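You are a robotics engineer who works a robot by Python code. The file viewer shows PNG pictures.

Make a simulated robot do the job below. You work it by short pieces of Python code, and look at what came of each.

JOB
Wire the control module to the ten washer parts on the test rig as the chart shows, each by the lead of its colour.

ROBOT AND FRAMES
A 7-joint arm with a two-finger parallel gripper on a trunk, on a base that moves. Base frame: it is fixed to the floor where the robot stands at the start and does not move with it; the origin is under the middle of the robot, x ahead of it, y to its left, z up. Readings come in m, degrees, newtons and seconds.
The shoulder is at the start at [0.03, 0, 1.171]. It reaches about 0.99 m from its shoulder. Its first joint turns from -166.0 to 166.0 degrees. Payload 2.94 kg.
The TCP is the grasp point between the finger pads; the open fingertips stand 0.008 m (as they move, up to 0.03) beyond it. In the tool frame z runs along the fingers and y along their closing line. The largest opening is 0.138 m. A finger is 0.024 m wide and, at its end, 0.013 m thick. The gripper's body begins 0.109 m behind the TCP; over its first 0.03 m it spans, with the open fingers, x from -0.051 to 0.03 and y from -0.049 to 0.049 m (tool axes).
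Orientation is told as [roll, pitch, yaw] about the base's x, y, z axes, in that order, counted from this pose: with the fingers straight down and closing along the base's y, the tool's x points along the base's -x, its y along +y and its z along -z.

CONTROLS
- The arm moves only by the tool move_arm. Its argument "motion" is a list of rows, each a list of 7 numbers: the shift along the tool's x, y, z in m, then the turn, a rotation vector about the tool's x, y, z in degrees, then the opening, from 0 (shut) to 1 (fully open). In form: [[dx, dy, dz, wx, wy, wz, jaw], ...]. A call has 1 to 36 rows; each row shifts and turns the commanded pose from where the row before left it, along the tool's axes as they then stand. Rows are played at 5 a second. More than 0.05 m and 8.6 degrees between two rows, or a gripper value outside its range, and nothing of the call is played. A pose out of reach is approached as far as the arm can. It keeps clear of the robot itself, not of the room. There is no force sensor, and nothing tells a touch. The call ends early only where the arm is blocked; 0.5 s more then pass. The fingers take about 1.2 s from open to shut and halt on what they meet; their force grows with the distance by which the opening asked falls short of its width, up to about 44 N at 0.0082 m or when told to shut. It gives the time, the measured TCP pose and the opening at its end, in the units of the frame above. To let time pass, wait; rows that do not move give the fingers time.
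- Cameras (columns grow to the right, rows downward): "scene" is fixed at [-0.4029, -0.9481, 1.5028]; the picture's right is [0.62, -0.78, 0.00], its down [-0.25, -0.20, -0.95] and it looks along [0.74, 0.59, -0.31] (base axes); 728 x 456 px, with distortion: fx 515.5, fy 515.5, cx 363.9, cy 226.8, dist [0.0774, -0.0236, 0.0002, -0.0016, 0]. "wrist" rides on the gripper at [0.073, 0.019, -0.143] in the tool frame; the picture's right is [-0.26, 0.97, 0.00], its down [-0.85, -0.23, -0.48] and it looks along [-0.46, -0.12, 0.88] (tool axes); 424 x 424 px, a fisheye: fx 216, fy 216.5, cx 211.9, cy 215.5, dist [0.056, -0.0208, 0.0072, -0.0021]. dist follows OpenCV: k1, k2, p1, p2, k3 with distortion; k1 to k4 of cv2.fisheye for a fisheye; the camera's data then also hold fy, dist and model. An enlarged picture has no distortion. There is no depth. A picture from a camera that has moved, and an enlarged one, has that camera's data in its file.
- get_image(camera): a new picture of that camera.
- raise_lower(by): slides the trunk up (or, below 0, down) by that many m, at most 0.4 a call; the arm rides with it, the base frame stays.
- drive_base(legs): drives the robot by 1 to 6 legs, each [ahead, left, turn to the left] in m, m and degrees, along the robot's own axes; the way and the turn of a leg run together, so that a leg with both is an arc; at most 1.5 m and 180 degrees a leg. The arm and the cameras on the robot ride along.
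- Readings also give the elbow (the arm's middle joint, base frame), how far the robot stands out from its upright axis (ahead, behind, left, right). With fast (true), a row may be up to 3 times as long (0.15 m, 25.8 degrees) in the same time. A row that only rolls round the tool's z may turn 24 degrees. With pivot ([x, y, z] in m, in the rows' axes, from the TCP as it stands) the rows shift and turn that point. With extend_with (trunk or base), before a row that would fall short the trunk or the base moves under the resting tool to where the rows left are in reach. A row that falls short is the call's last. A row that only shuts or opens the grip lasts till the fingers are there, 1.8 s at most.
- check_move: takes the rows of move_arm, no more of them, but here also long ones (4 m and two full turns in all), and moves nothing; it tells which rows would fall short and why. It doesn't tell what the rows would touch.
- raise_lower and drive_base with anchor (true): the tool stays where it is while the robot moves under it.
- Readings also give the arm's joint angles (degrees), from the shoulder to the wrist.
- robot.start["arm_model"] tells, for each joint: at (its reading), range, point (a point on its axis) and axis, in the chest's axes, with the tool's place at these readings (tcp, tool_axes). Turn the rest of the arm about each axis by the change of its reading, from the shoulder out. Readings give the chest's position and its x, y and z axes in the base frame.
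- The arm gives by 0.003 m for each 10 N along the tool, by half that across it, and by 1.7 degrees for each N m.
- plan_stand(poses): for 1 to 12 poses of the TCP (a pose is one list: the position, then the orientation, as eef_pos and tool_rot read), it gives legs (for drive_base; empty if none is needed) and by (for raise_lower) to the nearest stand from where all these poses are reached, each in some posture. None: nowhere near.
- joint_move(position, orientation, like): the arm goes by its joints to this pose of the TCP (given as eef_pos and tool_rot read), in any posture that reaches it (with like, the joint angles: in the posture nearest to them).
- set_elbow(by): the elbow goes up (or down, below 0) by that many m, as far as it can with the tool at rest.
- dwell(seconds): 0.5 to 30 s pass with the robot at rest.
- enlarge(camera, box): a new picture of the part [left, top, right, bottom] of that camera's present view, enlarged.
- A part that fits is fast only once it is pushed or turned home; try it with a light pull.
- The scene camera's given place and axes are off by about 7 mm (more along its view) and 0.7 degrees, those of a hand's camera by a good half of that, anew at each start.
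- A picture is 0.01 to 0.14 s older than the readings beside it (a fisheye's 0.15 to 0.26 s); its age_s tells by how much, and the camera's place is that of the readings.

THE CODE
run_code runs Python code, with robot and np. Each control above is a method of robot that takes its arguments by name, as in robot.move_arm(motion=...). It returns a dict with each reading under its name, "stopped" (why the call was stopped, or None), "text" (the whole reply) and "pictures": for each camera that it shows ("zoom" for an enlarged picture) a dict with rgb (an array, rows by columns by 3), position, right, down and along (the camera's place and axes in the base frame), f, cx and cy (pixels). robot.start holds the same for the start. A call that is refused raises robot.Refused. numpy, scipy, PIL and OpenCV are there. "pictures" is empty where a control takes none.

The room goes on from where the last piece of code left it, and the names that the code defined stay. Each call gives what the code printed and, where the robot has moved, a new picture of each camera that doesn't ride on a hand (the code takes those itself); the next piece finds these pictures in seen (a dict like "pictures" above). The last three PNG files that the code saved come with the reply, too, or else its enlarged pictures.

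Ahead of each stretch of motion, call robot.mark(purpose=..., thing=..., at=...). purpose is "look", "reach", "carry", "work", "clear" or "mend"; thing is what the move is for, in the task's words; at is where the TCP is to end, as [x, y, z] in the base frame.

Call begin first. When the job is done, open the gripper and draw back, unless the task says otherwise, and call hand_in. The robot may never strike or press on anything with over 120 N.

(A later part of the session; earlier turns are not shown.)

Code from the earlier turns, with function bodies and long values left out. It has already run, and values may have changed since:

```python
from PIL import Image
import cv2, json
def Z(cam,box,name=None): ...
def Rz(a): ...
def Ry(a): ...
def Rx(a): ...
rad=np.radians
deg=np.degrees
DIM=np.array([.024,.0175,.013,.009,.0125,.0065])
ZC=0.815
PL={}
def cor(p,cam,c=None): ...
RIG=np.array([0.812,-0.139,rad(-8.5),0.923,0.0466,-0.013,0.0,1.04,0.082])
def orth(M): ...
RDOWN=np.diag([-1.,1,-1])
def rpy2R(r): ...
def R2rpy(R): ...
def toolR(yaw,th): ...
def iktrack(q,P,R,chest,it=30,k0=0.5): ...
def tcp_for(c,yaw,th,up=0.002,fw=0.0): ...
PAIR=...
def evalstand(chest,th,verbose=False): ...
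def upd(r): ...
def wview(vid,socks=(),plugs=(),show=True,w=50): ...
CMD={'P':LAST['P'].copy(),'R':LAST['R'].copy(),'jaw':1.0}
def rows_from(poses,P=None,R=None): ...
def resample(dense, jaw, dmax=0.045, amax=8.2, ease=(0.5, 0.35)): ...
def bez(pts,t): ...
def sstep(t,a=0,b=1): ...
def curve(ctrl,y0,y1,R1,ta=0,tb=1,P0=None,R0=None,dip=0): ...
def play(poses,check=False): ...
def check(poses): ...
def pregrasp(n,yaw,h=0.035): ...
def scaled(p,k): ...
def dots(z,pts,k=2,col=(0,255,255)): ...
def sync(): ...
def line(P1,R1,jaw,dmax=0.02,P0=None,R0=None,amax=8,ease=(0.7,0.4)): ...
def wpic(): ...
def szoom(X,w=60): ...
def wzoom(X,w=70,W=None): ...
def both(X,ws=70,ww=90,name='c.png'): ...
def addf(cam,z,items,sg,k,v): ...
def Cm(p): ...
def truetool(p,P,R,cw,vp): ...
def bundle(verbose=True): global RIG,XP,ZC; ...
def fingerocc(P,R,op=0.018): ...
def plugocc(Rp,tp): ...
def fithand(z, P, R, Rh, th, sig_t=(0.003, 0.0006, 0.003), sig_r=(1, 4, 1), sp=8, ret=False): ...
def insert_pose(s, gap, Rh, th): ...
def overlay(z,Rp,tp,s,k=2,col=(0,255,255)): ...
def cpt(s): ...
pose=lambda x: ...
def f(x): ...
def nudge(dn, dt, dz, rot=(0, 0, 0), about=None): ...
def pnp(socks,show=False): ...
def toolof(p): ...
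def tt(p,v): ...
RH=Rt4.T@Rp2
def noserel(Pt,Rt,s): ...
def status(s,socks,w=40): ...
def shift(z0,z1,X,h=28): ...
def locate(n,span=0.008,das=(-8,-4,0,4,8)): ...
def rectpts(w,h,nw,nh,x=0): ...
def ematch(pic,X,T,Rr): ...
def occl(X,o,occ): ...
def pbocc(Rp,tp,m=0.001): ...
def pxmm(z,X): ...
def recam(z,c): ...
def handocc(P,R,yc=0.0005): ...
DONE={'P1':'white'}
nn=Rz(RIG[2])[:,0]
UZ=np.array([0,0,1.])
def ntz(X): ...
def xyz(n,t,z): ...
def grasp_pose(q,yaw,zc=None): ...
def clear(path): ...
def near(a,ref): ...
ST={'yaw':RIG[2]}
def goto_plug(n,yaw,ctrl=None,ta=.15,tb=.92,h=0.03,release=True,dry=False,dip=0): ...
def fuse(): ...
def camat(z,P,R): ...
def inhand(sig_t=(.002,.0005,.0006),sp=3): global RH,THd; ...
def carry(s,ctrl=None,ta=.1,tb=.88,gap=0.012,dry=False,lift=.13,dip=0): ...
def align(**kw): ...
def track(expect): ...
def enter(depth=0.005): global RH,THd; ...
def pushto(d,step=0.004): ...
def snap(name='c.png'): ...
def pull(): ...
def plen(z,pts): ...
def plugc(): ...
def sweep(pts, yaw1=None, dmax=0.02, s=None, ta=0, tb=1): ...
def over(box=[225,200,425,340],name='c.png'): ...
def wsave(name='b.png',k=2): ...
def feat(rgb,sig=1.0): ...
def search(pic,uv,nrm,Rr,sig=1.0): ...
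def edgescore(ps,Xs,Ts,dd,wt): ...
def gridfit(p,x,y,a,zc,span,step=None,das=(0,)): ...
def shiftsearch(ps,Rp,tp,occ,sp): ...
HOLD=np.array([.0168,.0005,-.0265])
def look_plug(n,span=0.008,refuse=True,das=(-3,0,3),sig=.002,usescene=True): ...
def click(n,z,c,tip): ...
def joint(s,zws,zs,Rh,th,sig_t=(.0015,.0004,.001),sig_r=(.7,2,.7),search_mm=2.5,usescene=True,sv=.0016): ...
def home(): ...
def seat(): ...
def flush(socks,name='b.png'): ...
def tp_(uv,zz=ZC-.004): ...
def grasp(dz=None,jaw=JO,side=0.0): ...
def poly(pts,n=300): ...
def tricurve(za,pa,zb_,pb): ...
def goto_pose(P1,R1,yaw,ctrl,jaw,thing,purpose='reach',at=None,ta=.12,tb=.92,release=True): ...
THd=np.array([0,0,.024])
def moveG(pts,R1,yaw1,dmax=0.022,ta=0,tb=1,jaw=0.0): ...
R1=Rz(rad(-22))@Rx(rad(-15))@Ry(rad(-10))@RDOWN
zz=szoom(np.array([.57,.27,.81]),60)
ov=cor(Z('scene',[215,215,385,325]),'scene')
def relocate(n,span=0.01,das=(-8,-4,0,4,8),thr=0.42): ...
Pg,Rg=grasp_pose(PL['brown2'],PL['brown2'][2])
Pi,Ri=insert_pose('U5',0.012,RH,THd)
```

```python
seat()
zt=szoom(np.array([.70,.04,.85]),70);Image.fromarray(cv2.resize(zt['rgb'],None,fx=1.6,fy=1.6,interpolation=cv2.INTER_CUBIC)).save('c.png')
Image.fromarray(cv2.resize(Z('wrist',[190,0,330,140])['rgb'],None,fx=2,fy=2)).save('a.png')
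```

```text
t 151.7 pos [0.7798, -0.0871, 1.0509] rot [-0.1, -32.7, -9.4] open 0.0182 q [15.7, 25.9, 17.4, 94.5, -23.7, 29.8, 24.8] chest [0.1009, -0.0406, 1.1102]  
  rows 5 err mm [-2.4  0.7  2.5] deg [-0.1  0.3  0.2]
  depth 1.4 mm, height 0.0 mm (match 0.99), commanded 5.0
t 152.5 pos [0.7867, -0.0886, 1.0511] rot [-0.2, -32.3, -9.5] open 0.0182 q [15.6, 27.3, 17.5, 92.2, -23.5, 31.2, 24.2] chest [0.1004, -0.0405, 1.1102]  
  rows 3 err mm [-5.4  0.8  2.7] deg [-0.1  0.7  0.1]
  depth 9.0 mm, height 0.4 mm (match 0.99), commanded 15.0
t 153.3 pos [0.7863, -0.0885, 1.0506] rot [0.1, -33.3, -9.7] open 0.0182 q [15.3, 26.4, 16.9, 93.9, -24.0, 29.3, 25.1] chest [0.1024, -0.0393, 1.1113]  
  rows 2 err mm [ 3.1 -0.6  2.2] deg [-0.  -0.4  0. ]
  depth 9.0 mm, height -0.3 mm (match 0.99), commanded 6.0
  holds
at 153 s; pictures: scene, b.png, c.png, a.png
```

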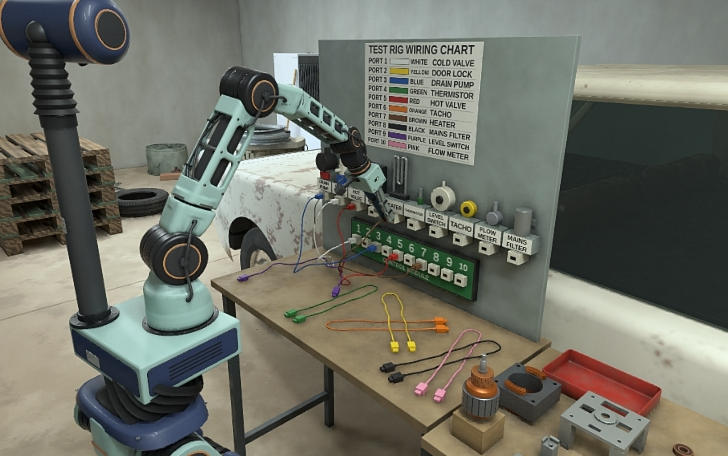

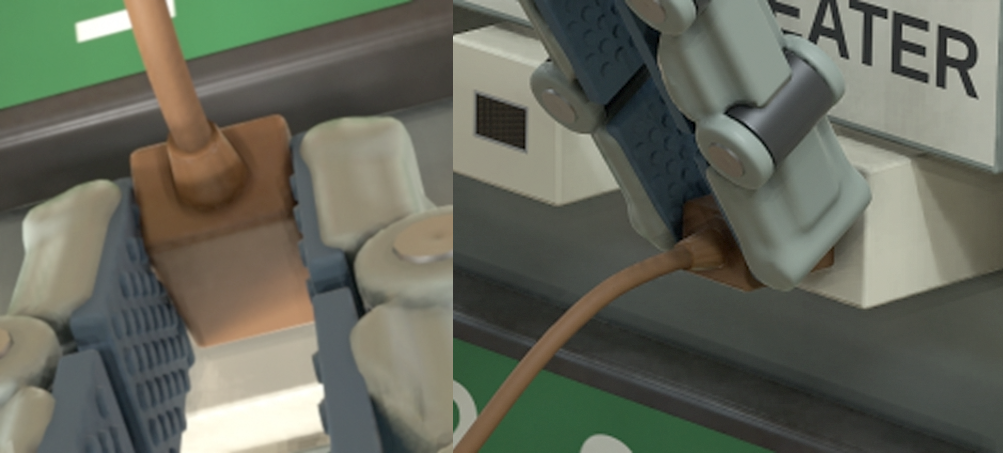

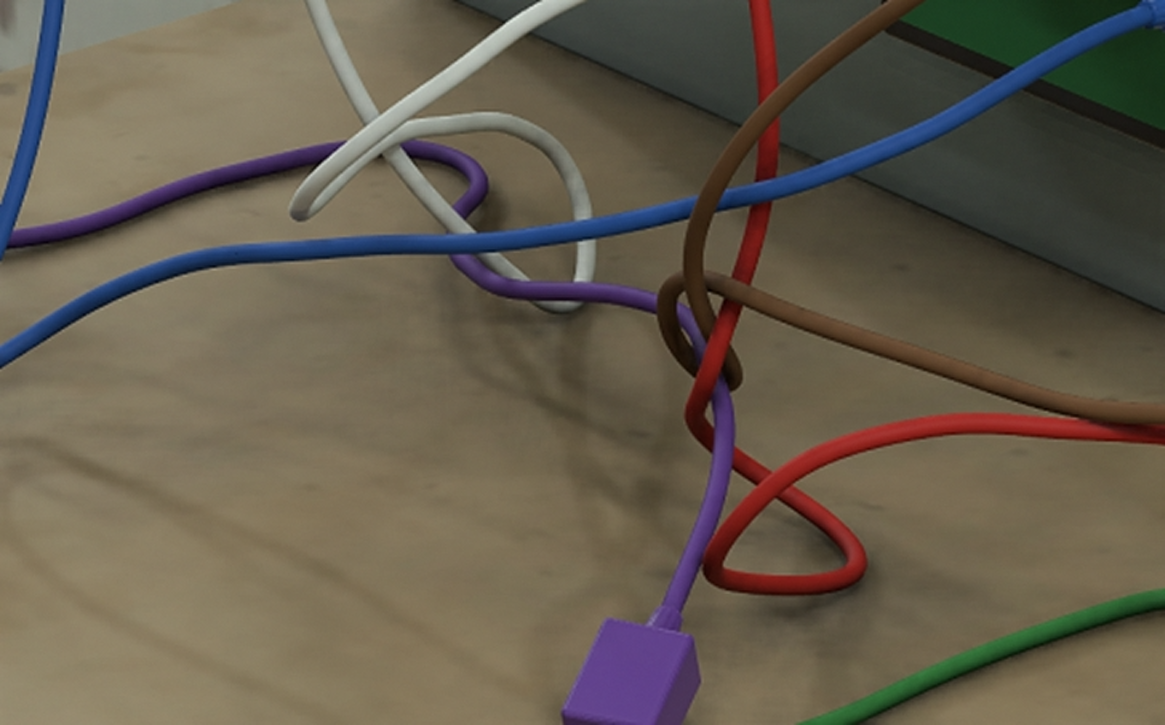

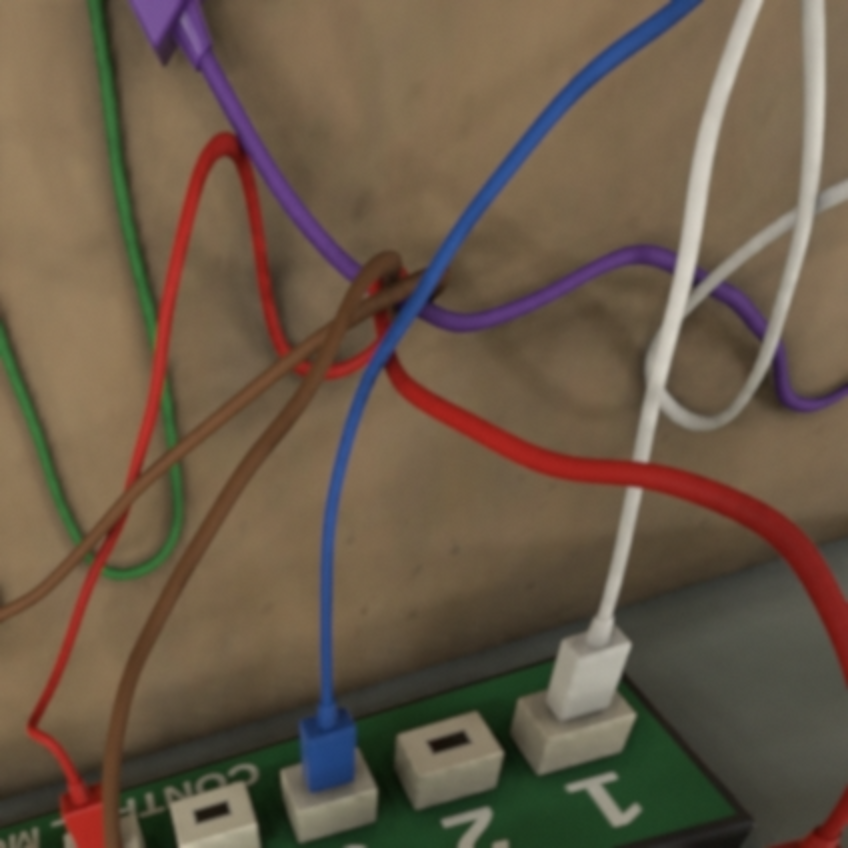

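```python
a=szoom(np.array([.615,-.255,.803]),45)['rgb'];b=szoom(np.array([.59,-.43,.803]),60)['rgb']
Image.fromarray(cv2.resize(a,None,fx=1.5,fy=1.5,interpolation=cv2.INTER_CUBIC)).save('a.png');Image.fromarray(cv2.resize(b,None,fx=1.5,fy=1.5,interpolation=cv2.INTER_CUBIC)).save('b.png')
Image.fromarray(cv2.resize(Z('wrist',[0,20,130,150])['rgb'],None,fx=2,fy=2)).save('c.png')
```

```text
at 153 s; pictures: a.png, b.png, c.png
```

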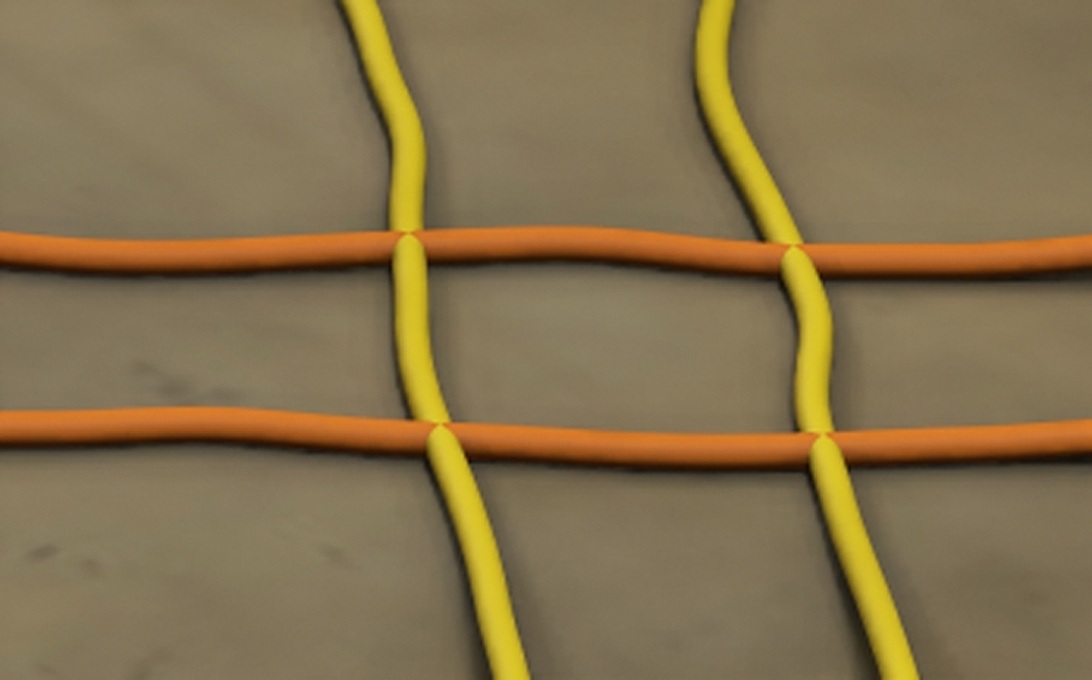

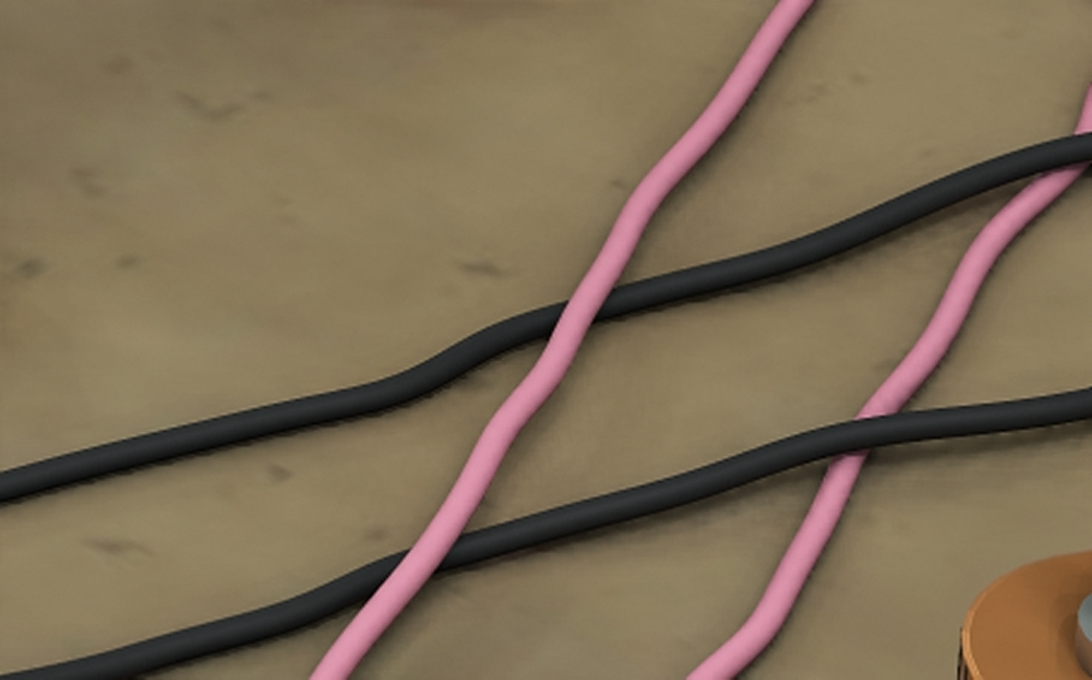

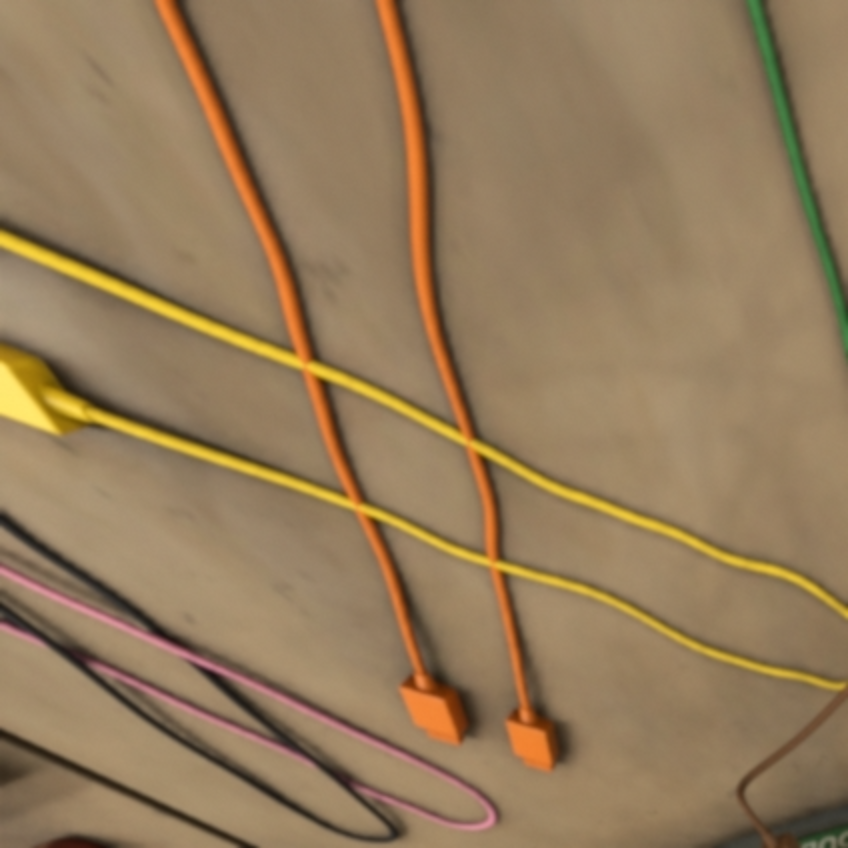

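```python
import inspect
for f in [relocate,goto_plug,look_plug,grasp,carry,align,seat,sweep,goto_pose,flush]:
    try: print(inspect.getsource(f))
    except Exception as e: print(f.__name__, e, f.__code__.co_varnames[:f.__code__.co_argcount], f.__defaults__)
from PIL import Image
p=robot.get_image(camera='scene')['pictures']['scene']
Image.fromarray(p['rgb']).resize((1456,912),Image.LANCZOS).save('a.png')
print(PL); print(ST); print(CMD)
```

```text
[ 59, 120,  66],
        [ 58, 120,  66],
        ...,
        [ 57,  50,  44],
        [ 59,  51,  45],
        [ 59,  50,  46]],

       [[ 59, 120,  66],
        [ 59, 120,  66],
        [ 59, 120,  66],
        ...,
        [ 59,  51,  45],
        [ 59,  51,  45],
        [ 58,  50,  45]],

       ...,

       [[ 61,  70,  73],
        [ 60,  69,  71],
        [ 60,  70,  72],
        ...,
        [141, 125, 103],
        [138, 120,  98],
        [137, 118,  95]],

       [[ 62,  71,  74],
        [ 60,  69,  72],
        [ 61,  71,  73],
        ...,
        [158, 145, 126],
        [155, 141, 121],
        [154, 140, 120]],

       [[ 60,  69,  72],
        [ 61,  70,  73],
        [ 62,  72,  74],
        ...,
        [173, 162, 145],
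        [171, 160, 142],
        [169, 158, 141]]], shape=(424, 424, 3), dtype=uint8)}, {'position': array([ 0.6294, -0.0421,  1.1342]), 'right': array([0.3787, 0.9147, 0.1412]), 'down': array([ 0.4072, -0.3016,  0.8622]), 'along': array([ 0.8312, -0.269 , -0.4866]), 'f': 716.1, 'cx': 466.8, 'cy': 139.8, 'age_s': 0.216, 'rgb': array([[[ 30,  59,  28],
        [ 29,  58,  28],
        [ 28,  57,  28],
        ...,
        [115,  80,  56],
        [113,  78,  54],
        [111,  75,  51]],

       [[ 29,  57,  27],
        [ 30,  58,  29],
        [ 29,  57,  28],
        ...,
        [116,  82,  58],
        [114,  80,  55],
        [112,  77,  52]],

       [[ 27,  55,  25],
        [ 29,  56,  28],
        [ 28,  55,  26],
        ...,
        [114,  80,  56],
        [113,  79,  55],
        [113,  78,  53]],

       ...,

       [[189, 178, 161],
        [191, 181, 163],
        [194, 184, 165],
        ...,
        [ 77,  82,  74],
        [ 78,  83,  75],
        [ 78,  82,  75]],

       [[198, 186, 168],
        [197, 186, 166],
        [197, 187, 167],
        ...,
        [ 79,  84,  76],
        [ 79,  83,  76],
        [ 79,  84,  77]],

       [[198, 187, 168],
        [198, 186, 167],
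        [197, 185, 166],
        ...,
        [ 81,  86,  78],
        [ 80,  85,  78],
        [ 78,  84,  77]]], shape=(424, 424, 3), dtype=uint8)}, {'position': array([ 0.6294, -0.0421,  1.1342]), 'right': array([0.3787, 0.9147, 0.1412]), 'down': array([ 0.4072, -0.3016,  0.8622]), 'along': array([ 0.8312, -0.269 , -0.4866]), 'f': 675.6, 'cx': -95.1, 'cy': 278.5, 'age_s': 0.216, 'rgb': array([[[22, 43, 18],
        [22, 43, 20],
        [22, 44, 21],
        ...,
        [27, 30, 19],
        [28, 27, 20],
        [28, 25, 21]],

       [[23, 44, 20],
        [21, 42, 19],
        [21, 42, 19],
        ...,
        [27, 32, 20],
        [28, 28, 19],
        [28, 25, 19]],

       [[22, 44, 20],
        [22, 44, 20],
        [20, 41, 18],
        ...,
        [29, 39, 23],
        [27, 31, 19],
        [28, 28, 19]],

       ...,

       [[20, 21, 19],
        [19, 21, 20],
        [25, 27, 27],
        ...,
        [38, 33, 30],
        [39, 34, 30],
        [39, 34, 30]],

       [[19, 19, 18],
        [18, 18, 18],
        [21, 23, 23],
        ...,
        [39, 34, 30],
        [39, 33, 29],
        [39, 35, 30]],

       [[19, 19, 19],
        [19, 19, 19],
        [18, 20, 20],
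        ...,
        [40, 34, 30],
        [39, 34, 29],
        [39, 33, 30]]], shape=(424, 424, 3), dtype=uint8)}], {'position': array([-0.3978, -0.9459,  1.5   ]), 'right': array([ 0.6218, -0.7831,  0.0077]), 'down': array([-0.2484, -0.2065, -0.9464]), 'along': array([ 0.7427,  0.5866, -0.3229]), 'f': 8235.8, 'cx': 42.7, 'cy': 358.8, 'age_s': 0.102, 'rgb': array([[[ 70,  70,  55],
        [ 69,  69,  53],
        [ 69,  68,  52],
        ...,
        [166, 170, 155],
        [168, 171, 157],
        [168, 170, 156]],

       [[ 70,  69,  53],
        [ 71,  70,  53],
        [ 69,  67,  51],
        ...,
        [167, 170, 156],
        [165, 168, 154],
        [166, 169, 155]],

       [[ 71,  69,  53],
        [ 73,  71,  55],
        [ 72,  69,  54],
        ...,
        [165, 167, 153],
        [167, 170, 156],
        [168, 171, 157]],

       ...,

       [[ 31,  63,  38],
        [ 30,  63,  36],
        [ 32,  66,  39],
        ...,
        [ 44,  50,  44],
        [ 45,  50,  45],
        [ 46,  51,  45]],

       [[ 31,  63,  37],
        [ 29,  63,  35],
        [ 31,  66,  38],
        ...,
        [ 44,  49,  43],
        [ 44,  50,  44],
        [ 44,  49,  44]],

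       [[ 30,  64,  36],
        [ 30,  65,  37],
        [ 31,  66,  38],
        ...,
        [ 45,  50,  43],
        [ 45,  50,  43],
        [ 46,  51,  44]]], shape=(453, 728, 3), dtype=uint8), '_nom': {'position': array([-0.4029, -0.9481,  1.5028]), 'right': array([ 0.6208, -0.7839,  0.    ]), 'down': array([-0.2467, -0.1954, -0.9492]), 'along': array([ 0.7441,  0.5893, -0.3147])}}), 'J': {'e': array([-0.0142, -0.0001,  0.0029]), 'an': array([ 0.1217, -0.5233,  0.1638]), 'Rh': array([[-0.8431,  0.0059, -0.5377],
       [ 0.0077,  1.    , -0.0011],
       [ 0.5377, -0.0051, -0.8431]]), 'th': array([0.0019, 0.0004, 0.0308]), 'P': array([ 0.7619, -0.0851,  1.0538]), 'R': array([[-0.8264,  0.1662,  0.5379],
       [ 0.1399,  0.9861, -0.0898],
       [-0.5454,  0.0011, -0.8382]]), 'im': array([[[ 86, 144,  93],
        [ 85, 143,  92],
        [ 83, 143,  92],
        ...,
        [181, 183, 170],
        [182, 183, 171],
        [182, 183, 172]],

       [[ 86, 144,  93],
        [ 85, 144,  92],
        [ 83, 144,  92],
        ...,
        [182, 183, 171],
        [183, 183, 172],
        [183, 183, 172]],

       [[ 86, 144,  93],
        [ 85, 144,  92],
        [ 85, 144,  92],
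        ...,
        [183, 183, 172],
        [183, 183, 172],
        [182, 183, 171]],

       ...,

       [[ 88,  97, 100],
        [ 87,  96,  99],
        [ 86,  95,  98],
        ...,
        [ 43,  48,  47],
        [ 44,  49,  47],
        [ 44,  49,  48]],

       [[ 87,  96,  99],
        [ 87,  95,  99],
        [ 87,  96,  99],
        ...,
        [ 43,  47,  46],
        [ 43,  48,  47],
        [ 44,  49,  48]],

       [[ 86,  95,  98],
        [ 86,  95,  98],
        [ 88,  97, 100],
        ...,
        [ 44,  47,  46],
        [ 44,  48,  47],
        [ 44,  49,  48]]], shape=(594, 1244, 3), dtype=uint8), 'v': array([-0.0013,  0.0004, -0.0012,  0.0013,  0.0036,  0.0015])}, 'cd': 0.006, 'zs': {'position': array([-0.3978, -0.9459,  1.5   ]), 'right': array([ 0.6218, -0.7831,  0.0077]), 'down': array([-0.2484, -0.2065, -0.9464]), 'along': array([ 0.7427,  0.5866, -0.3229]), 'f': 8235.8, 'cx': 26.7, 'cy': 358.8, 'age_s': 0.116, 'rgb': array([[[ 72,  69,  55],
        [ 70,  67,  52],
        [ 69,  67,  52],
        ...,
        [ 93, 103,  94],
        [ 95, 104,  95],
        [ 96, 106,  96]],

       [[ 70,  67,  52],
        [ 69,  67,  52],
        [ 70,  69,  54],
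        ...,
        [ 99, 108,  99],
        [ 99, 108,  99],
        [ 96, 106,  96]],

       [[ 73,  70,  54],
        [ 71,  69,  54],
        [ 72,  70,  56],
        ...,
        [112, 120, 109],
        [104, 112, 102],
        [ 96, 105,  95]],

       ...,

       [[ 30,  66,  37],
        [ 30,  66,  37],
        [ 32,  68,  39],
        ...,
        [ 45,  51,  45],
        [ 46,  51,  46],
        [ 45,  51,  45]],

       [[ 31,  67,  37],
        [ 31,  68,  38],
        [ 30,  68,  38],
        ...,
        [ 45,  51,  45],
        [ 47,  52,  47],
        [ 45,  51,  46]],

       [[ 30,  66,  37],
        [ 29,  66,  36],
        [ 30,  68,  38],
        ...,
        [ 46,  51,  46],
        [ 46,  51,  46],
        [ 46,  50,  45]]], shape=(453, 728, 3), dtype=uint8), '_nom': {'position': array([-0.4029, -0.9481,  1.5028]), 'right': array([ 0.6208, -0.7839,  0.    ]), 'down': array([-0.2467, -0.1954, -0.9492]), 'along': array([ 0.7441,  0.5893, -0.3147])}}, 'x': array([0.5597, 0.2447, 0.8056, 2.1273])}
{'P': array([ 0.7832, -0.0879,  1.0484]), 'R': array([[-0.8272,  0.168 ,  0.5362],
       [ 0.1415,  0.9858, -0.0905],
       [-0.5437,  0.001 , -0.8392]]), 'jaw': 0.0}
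at 153 s; pictures: a.png
```

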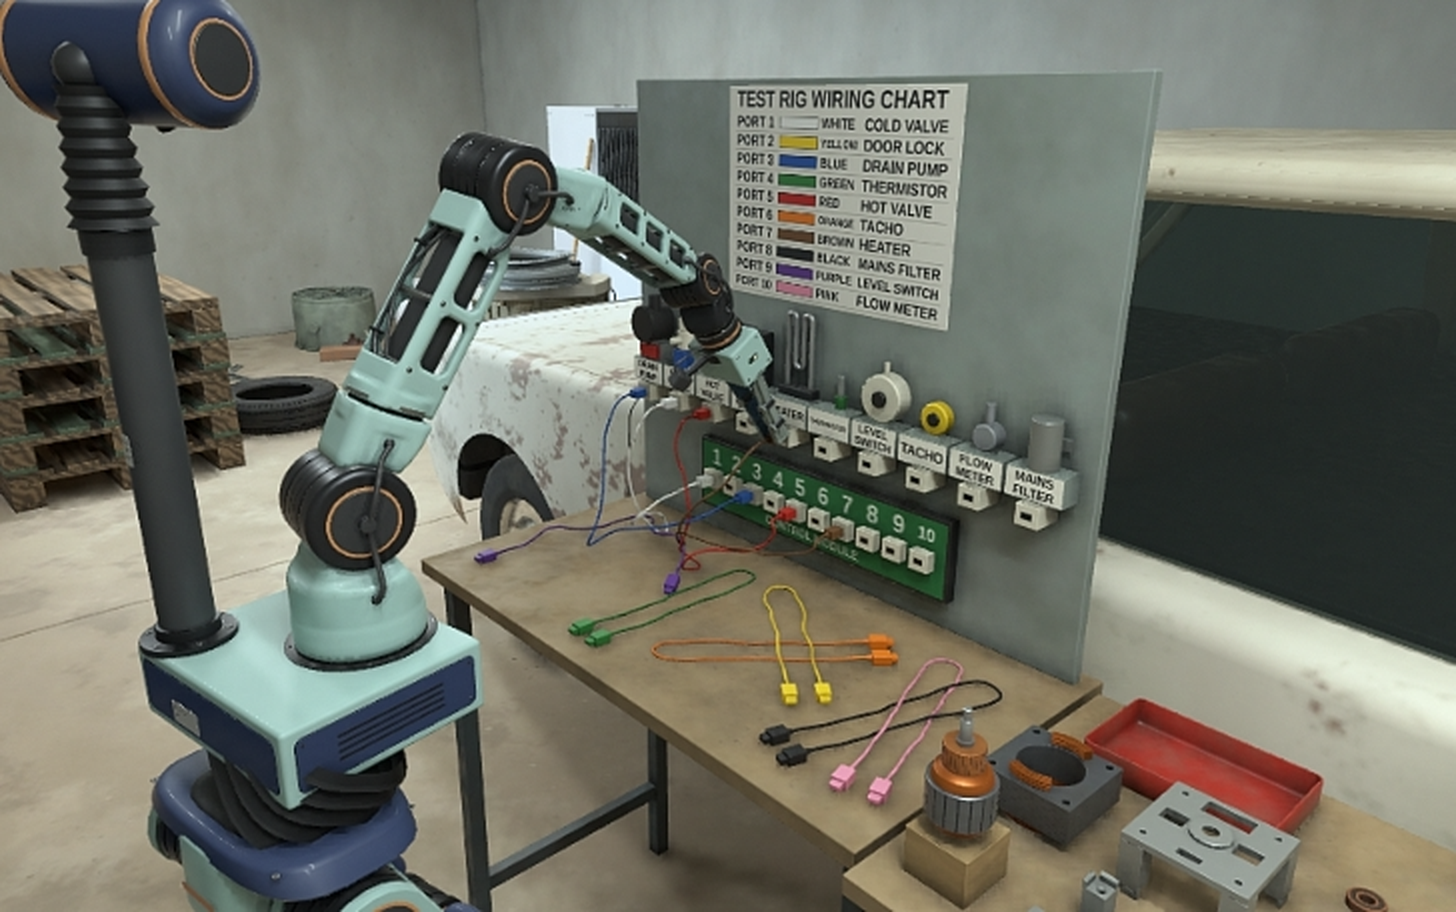

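```python
print({k:np.round(v,3) for k,v in PL.items()}); print(list(ST.keys())); print(DONE, PAIR)
z=robot.enlarge(camera='scene',box=[220,190,420,330])['pictures']['zoom']
Image.fromarray(z['rgb']).resize((1456,int(1456*z['rgb'].shape[0]/z['rgb'].shape[1])),Image.LANCZOS).save('a.png')
p=robot.get_image(camera='wrist')['pictures']['wrist']
Image.fromarray(p['rgb']).resize((1060,1060),Image.LANCZOS).save('b.png')
```

```text
{'brown1': array([0.565, 0.302, 2.424]), 'brown2': array([0.559, 0.243, 2.158]), 'red1': array([0.545, 0.205, 2.636]), 'red2': array([0.529, 0.169, 2.833]), 'blue1': array([ 0.46 ,  0.088, -2.513]), 'blue2': array([ 0.536,  0.069, -2.397]), 'purple1': array([0.555, 0.295, 2.985]), 'purple2': array([ 0.626,  0.038, -2.202]), 'green1': array([0.487, 0.007, 2.938]), 'green2': array([ 0.479, -0.034,  2.913]), 'white1': array([ 0.595, -0.089, -2.416]), 'white2': array([ 0.625, -0.114, -2.127]), 'yellow1': array([ 0.528, -0.315, -2.421]), 'yellow2': array([ 0.555, -0.346, -2.422]), 'orange1': array([ 0.709, -0.334, -0.915]), 'orange2': array([ 0.675, -0.359, -0.925]), 'black1': array([ 0.447, -0.355,  2.677]), 'black2': array([ 0.427, -0.392,  2.698]), 'pink1': array([ 0.429, -0.456, -3.055]), 'pink2': array([ 0.435, -0.498, -2.992])}
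['yaw', 'thing', 'plug', 'q', 's', 'pics', 'J', 'cd', 'zs', 'x']
{'P1': 'white', 'U2': 'white', 'P5': 'red', 'U3': 'red', 'P3': 'blue', 'U1': 'blue', 'P7': 'brown', 'U5': 'brown'} {'white': ('P1', 'U2'), 'yellow': ('P2', 'U4'), 'blue': ('P3', 'U1'), 'green': ('P4', 'U6'), 'red': ('P5', 'U3'), 'orange': ('P6', 'U8'), 'brown': ('P7', 'U5'), 'black': ('P8', 'U10'), 'purple': ('P9', 'U7'), 'pink': ('P10', 'U9')}
at 153 s; pictures: a.png, b.png
```

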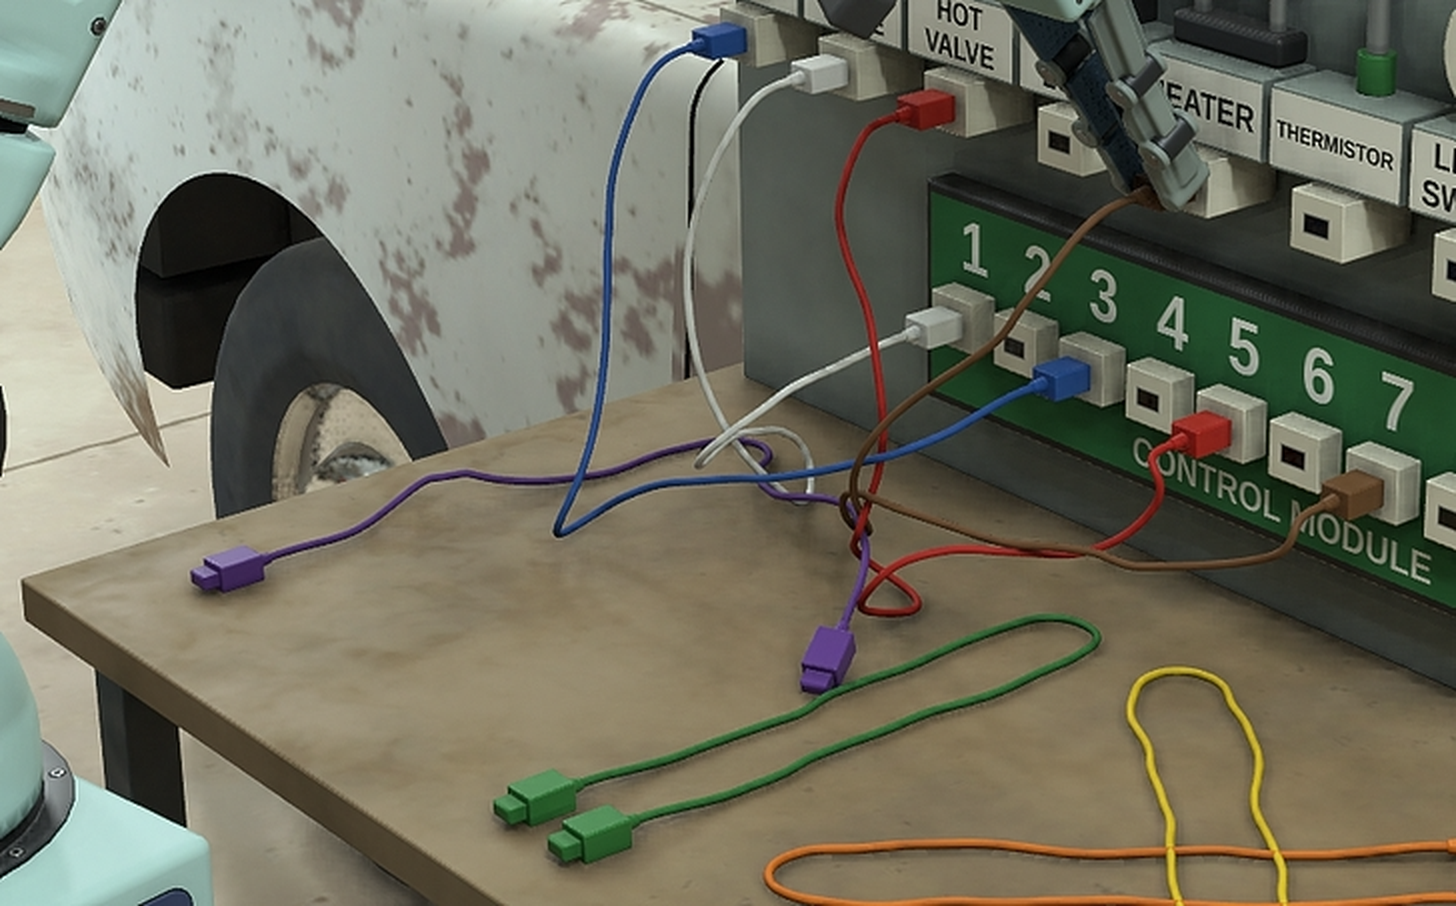

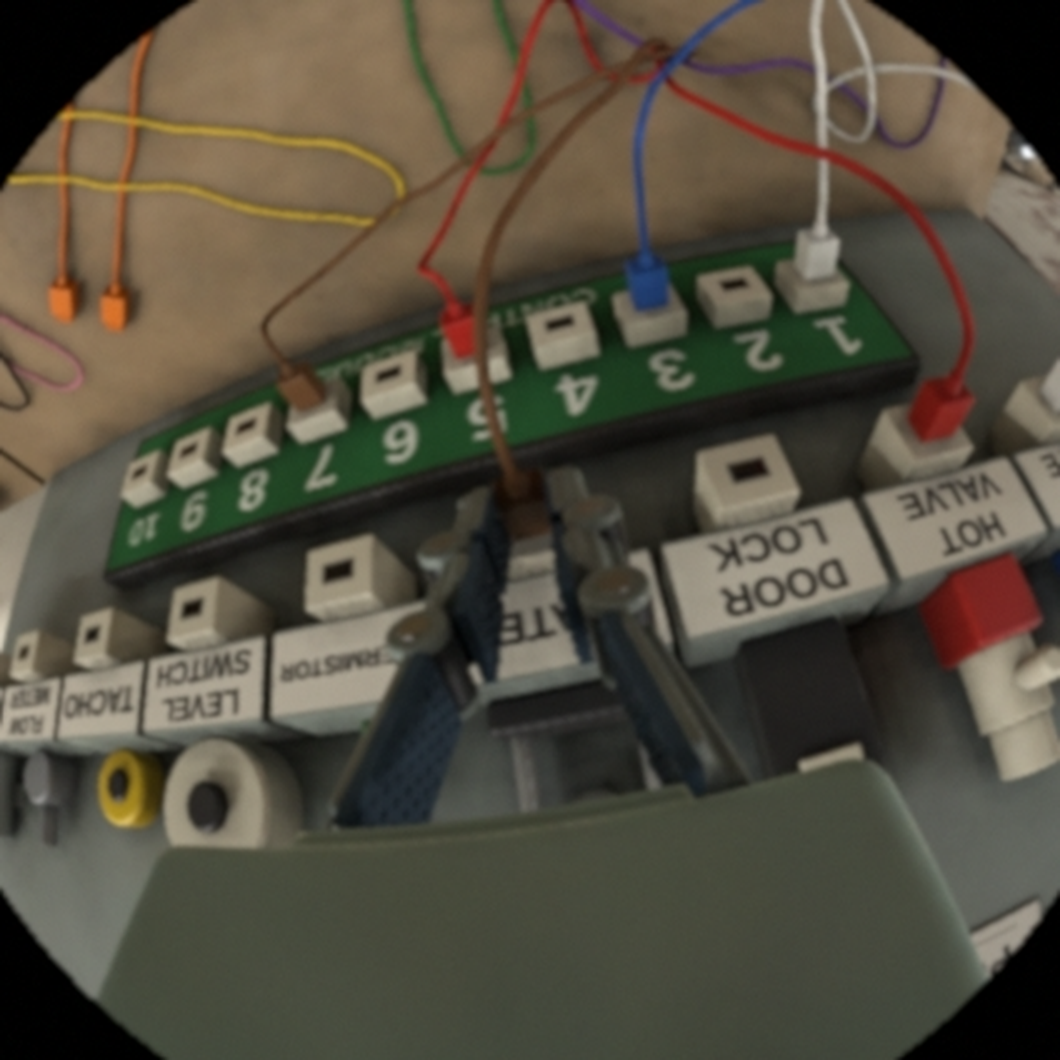

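```python
for k in PL:
    if k[:-1] not in DONE.values(): print(k,np.round(ntz(np.r_[PL[k][:2],ZC]),3),round(deg(PL[k][2]-RIG[2])))
print(DIM,HOLD)
zS=Z('scene',[290,190,420,300]);Image.fromarray(zS['rgb']).save('a.png');print(zS['rgb'].shape)
zY=Z('scene',[370,305,430,355]);Image.fromarray(cv2.resize(zY['rgb'],None,fx=2,fy=2,interpolation=cv2.INTER_CUBIC)).save('b.png')
```

```text
purple1 [-0.326  0.383  0.806] 180
purple2 [-0.214  0.141  0.806] -117
green1 [-0.347  0.088  0.806] 178
green2 [-0.348  0.046  0.806] 176
yellow1 [-0.254 -0.223  0.806] -129
yellow2 [-0.222 -0.249  0.806] -129
orange1 [-0.073 -0.212  0.806] -43
orange2 [-0.102 -0.243  0.806] -44
black1 [-0.328 -0.276  0.806] 163
black2 [-0.341 -0.316  0.806] 164
pink1 [-0.329 -0.379  0.806] -166
pink2 [-0.316 -0.419  0.806] -162
[0.0236 0.0177 0.013  0.0087 0.013  0.0063] [ 0.0168  0.0005 -0.0265]
(453, 728, 3)
at 153 s; pictures: a.png, b.png
```

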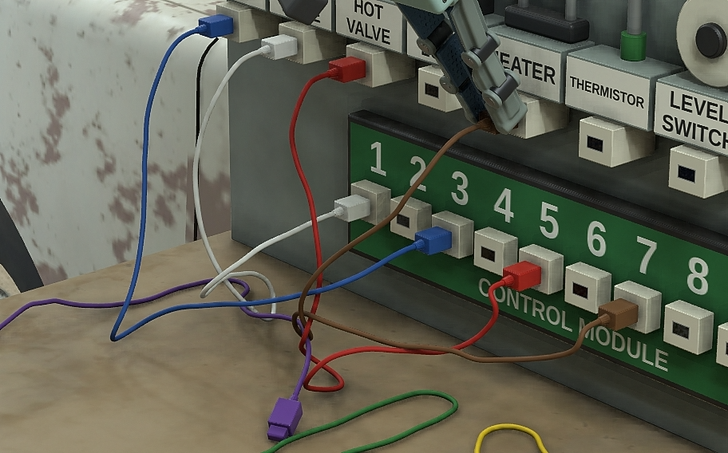

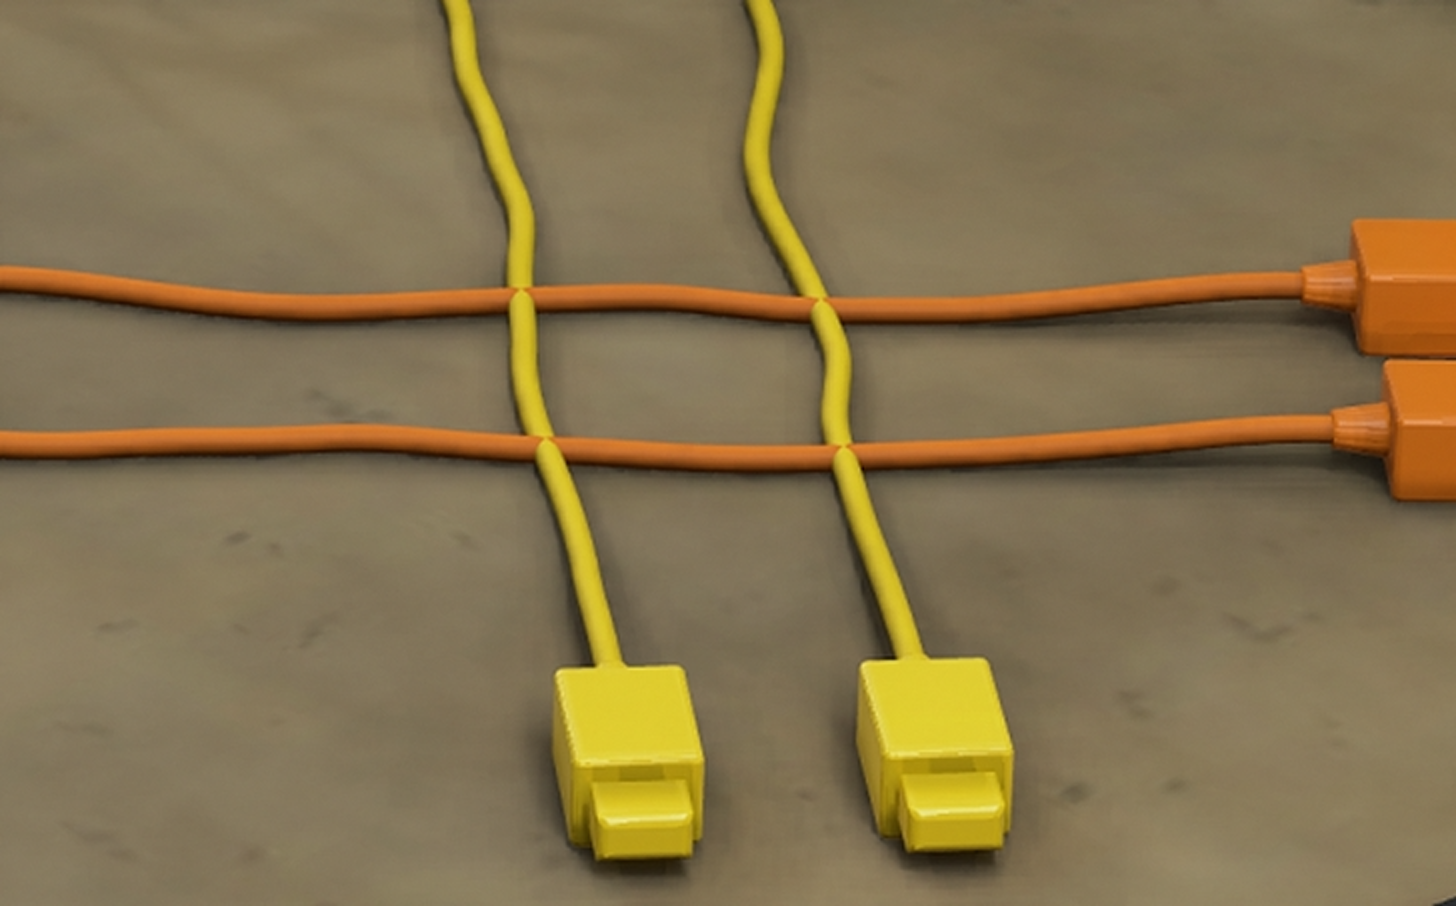

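```python
W=wpic();zSc=cor(zS,'scene') if '_nom' not in zS else zS
k=424/1060
print('red');RED=tricurve(zSc,[(325,74),(305,88),(293,125),(299,160),(312,205),(318,250),(318,290),(308,320),(303,345)],W,np.array([(955,385),(968,340),(960,290),(925,215),(870,170),(790,140),(720,112),(670,80),(610,75),(590,45),(570,5)])*k)
print('brown');BR=tricurve(zSc,[(475,125),(450,142),(420,182),(395,215),(360,240),(325,265),(302,295),(297,320)],W,np.array([(512,480),(490,420),(482,330),(492,240),(540,160),(600,95),(660,50)])*k)
print('blue');BL=tricurve(zSc,[(412,246),(380,268),(340,285),(300,296),(250,303),(200,306)],W,np.array([(646,255),(640,170),(648,100),(680,55),(720,20),(755,0)])*k)
print('brown low');BR2=tricurve(zSc,[(598,322),(580,345),(550,358),(490,360),(440,350),(380,338),(320,322)],W,np.array([(283,372),(265,328),(290,295),(380,218),(470,160),(560,100),(640,60)])*k)
print('red low');R2=tricurve(zSc,[(500,284),(495,310),(470,342),(420,350),(370,348),(330,360),(308,385)],W,np.array([(450,305),(422,265),(460,190),(510,110),(530,50),(550,0)])*k)
relocate('yellow1');relocate('yellow2');print(PL['yellow1'],PL['yellow2'])
```

```text
red
[325  74] [0.7975 0.0727 1.0272] [-0.051  0.203  1.027] 0.1
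[305  88] [ 0.6876 -0.0023  1.0568] [-0.147  0.111  1.057] 0.0
[293 125] [0.7654 0.0778 0.9929] [-0.083  0.203  0.993] 0.0
[299 160] [0.7388 0.0486 0.9781] [-0.105  0.17   0.978] 0.1
[312 205] [ 0.6755 -0.0187  0.976 ] [-0.156  0.093  0.976] 0.0
[318 250] [0.7481 0.0384 0.9054] [-0.094  0.161  0.905] 0.0
[318 290] [ 0.6952 -0.0069  0.9014] [-0.139  0.108  0.901] 0.0
[308 320] [0.8244 0.1152 0.801 ] [-0.031  0.249  0.801] 0.0
[303 345] [0.8557 0.1481 0.7584] [-0.005  0.287  0.758] 0.1
brown
[475 125] [ 0.7759 -0.0869  1.0248] [-0.046  0.042  1.025] 0.0
[450 142] [ 0.753  -0.082   1.0168] [-0.07   0.043  1.017] 0.0
[420 182] [ 0.7337 -0.0704  0.9892] [-0.09   0.051  0.989] 0.1
[395 215] [ 0.7256 -0.0541  0.9625] [-0.101  0.066  0.962] 0.0
[360 240] [ 0.7184 -0.0275  0.9387] [-0.112  0.091  0.939] 0.0
[325 265] [0.7155 0.0036 0.9121] [-0.12   0.121  0.912] 0.1
[302 295] [0.7187 0.0262 0.8811] [-0.121  0.144  0.881] 2.3
[297 320] [0.725  0.0343 0.8564] [-0.116  0.153  0.856] 4.2
blue
[412 246] [ 0.8002 -0.0117  0.9054] [-0.034  0.12   0.905] 0.0
[380 268] [ 0.7718 -0.0031  0.8939] [-0.064  0.124  0.894] 0.1
[340 285] [0.7415 0.0111 0.8859] [-0.096  0.133  0.886] 0.0
[300 296] [0.7255 0.0371 0.8752] [-0.116  0.156  0.875] 0.0
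[250 303] [0.7138 0.0779 0.8622] [-0.134  0.194  0.862] 0.0
[200 306] [0.7052 0.0991 0.8535] [-0.146  0.214  0.853] 17.4
brown low
[598 322] [ 0.7698 -0.2018  0.9046] [-0.034 -0.073  0.905] 0.1
[580 345] [ 0.7551 -0.197   0.8907] [-0.049 -0.07   0.891] 0.1
[550 358] [ 0.7535 -0.1735  0.8747] [-0.054 -0.047  0.875] 0.1
[490 360] [ 0.7498 -0.1237  0.86  ] [-0.066  0.001  0.86 ] 0.0
[440 350] [ 0.7466 -0.0807  0.8568] [-0.076  0.043  0.857] 0.0
[380 338] [ 0.738  -0.0308  0.8553] [-0.093  0.091  0.855] 0.0
[320 322] [0.7294 0.0205 0.857 ] [-0.109  0.14   0.857] 0.1
red low
[500 284] [ 0.7812 -0.1086  0.9055] [-0.037  0.021  0.905] 0.0
[495 310] [ 0.7701 -0.1126  0.8896] [-0.048  0.015  0.89 ] 0.0
[470 342] [ 0.7648 -0.0944  0.8607] [-0.056  0.033  0.861] 0.1
[420 350] [ 0.745  -0.0634  0.8524] [-0.08   0.06   0.852] 0.1
[370 348] [ 0.7202 -0.0356  0.8546] [-0.109  0.083  0.855] 0.0
[330 360] [ 0.6989 -0.015   0.8465] [-0.134  0.1    0.846] 0.0
[308 385] [ 0.6917 -0.0025  0.8252] [-0.143  0.111  0.825] 2.2
yellow1 moved mm [-0.   0.1] deg 0.3 score 0.72
yellow2 moved mm [0.  0.1] deg 0.2 score 0.7
[ 0.5276 -0.3145 -2.4159] [ 0.5555 -0.3459 -2.4176]
at 153 s; pictures: b.png
```

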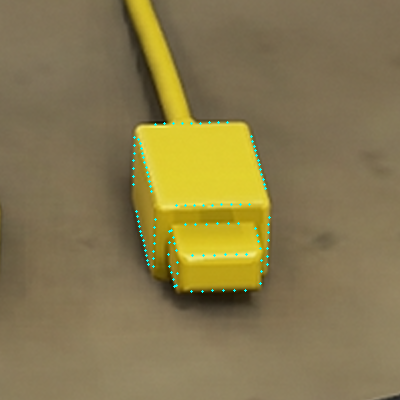

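```python
CMD['P']=CMD['P']+Rz(RIG[2])@np.array([-.001,0,.002])
goto_plug('yellow2',near(PL['yellow2'][2],rad(-138)))
look_plug('yellow2')
flush(['U1','P7','U5'],'b.png')
```

```text
23 rows
max n, min z {'wrist': (np.float64(-0.055), np.float64(1.033)), 'body': (np.float64(-0.045), np.float64(0.926)), 'cam': (np.float64(-0.067), np.float64(0.923)), 'tip': (np.float64(-0.004), np.float64(0.821))}
check: every row is in reach
t 154.6 pos [0.7726, -0.0852, 1.0671] rot [-0.5, -32.9, -9.3] open 0.0306 q [15.8, 23.4, 17.6, 95.3, -22.8, 31.3, 24.3] chest [0.1013, -0.0404, 1.1099]  
  rows 3 err mm [ 2.2  0.6 -1.8] deg [-0.5  0.1  0.1]
t 159.1 pos [0.574, -0.3302, 0.8623] rot [0.0, -32.2, -138.5] open 0.0306 q [12.9, 52.4, -10.2, 80.8, -22.1, 65.1, 130.8] chest [0.1011, -0.0403, 1.1098]  
  rows 20 err mm [ 0.6 -0.8 -0.3] deg [-0.1  0.1  0. ]
fuse: cmd [-0.7  0.8 -0. ] read [-0.1 -0.  -0.3] pic [ 0.8 -0.7  0.3]
yellow2 wrist - scene mm [-0.8  0.3] deg -0.1 score 0.7
  free-height fit: offset mm [ 0.1  0.2 -0.8] yaw -138.4
U1 blue n offset mm [-0.28 -0.   -0.3 ]
P7 brown n offset mm [ 0.96 -0.01 -0.24]
U5 brown n offset mm [-0.05 -0.01 -0.37]
at 159 s; pictures: scene, c.png, b.png
```

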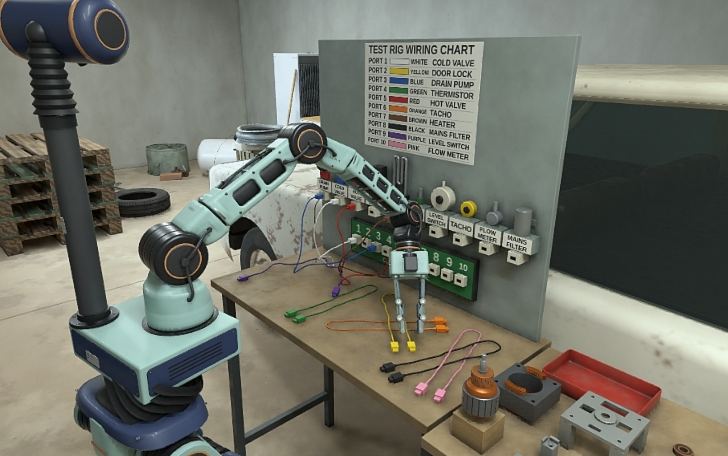

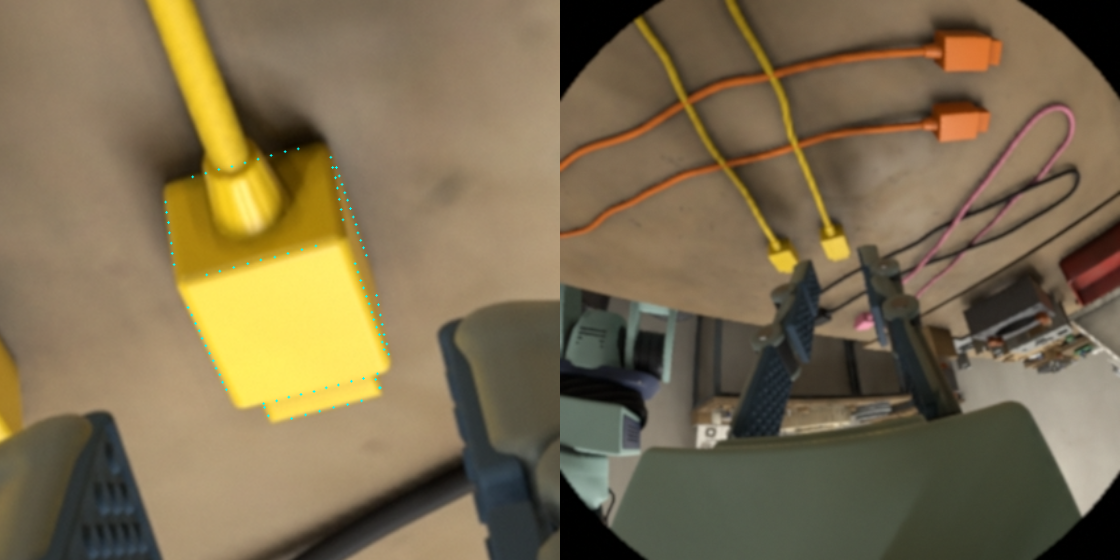

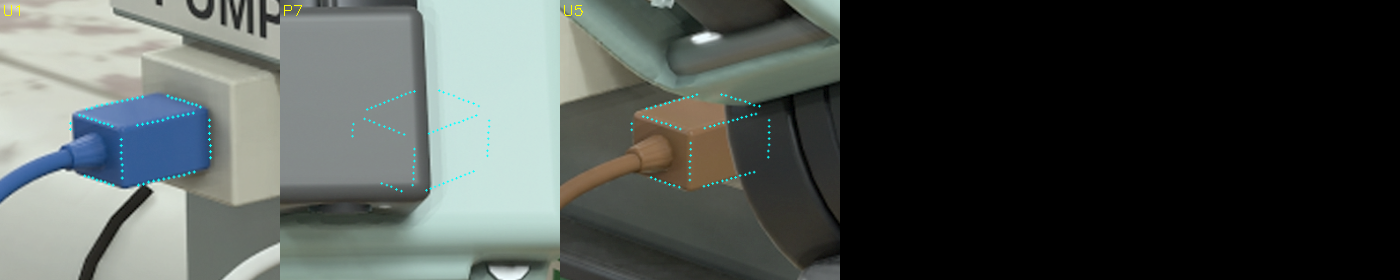

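```python
grasp()
c0=plugc();print(ntz(c0))
sweep([c0+UZ*.09,xyz(-.25,-.20,.96),xyz(-.25,-.10,.975)],yaw1=rad(-75),dmax=0.028,s='P2',ta=.1,tb=1.0)
over([280,220,500,400],'c.png');wsave('a.png')
```

```text
grasp dz -0.4
t 160.7 pos [0.5695, -0.335, 0.832] rot [0.0, -32.2, -138.5] open 0.0181 q [13.1, 55.2, -10.7, 81.3, -22.0, 61.8, 131.6] chest [0.1012, -0.0403, 1.1098]  
  rows 4 err mm [ 1.7 -0.4 -0.2] deg [-0.1  0.1 -0.1]
in hand [ 17.2   0.2 -26.9] [0.  0.3 0. ]
[-0.2221 -0.2497  0.8053]
11 rows
max n, min z {'wrist': (np.float64(-0.061), np.float64(1.016)), 'body': (np.float64(-0.104), np.float64(0.908)), 'cam': (np.float64(-0.072), np.float64(0.905)), 'tip': (np.float64(-0.193), np.float64(0.803))}
check: every row is in reach
t 163.6 pos [0.5475, -0.1772, 1.0018] rot [-0.1, -32.0, -74.8] open 0.0181 q [-2.7, 11.8, -2.5, 123.0, -44.7, 45.9, 107.2] chest [0.1011, -0.0404, 1.1097]  
  rows 11 err mm [ 0.3  0.2 -0.1] deg [-0.   0.1  0.1]
at 164 s; pictures: scene, b.png, c.png, a.png
```

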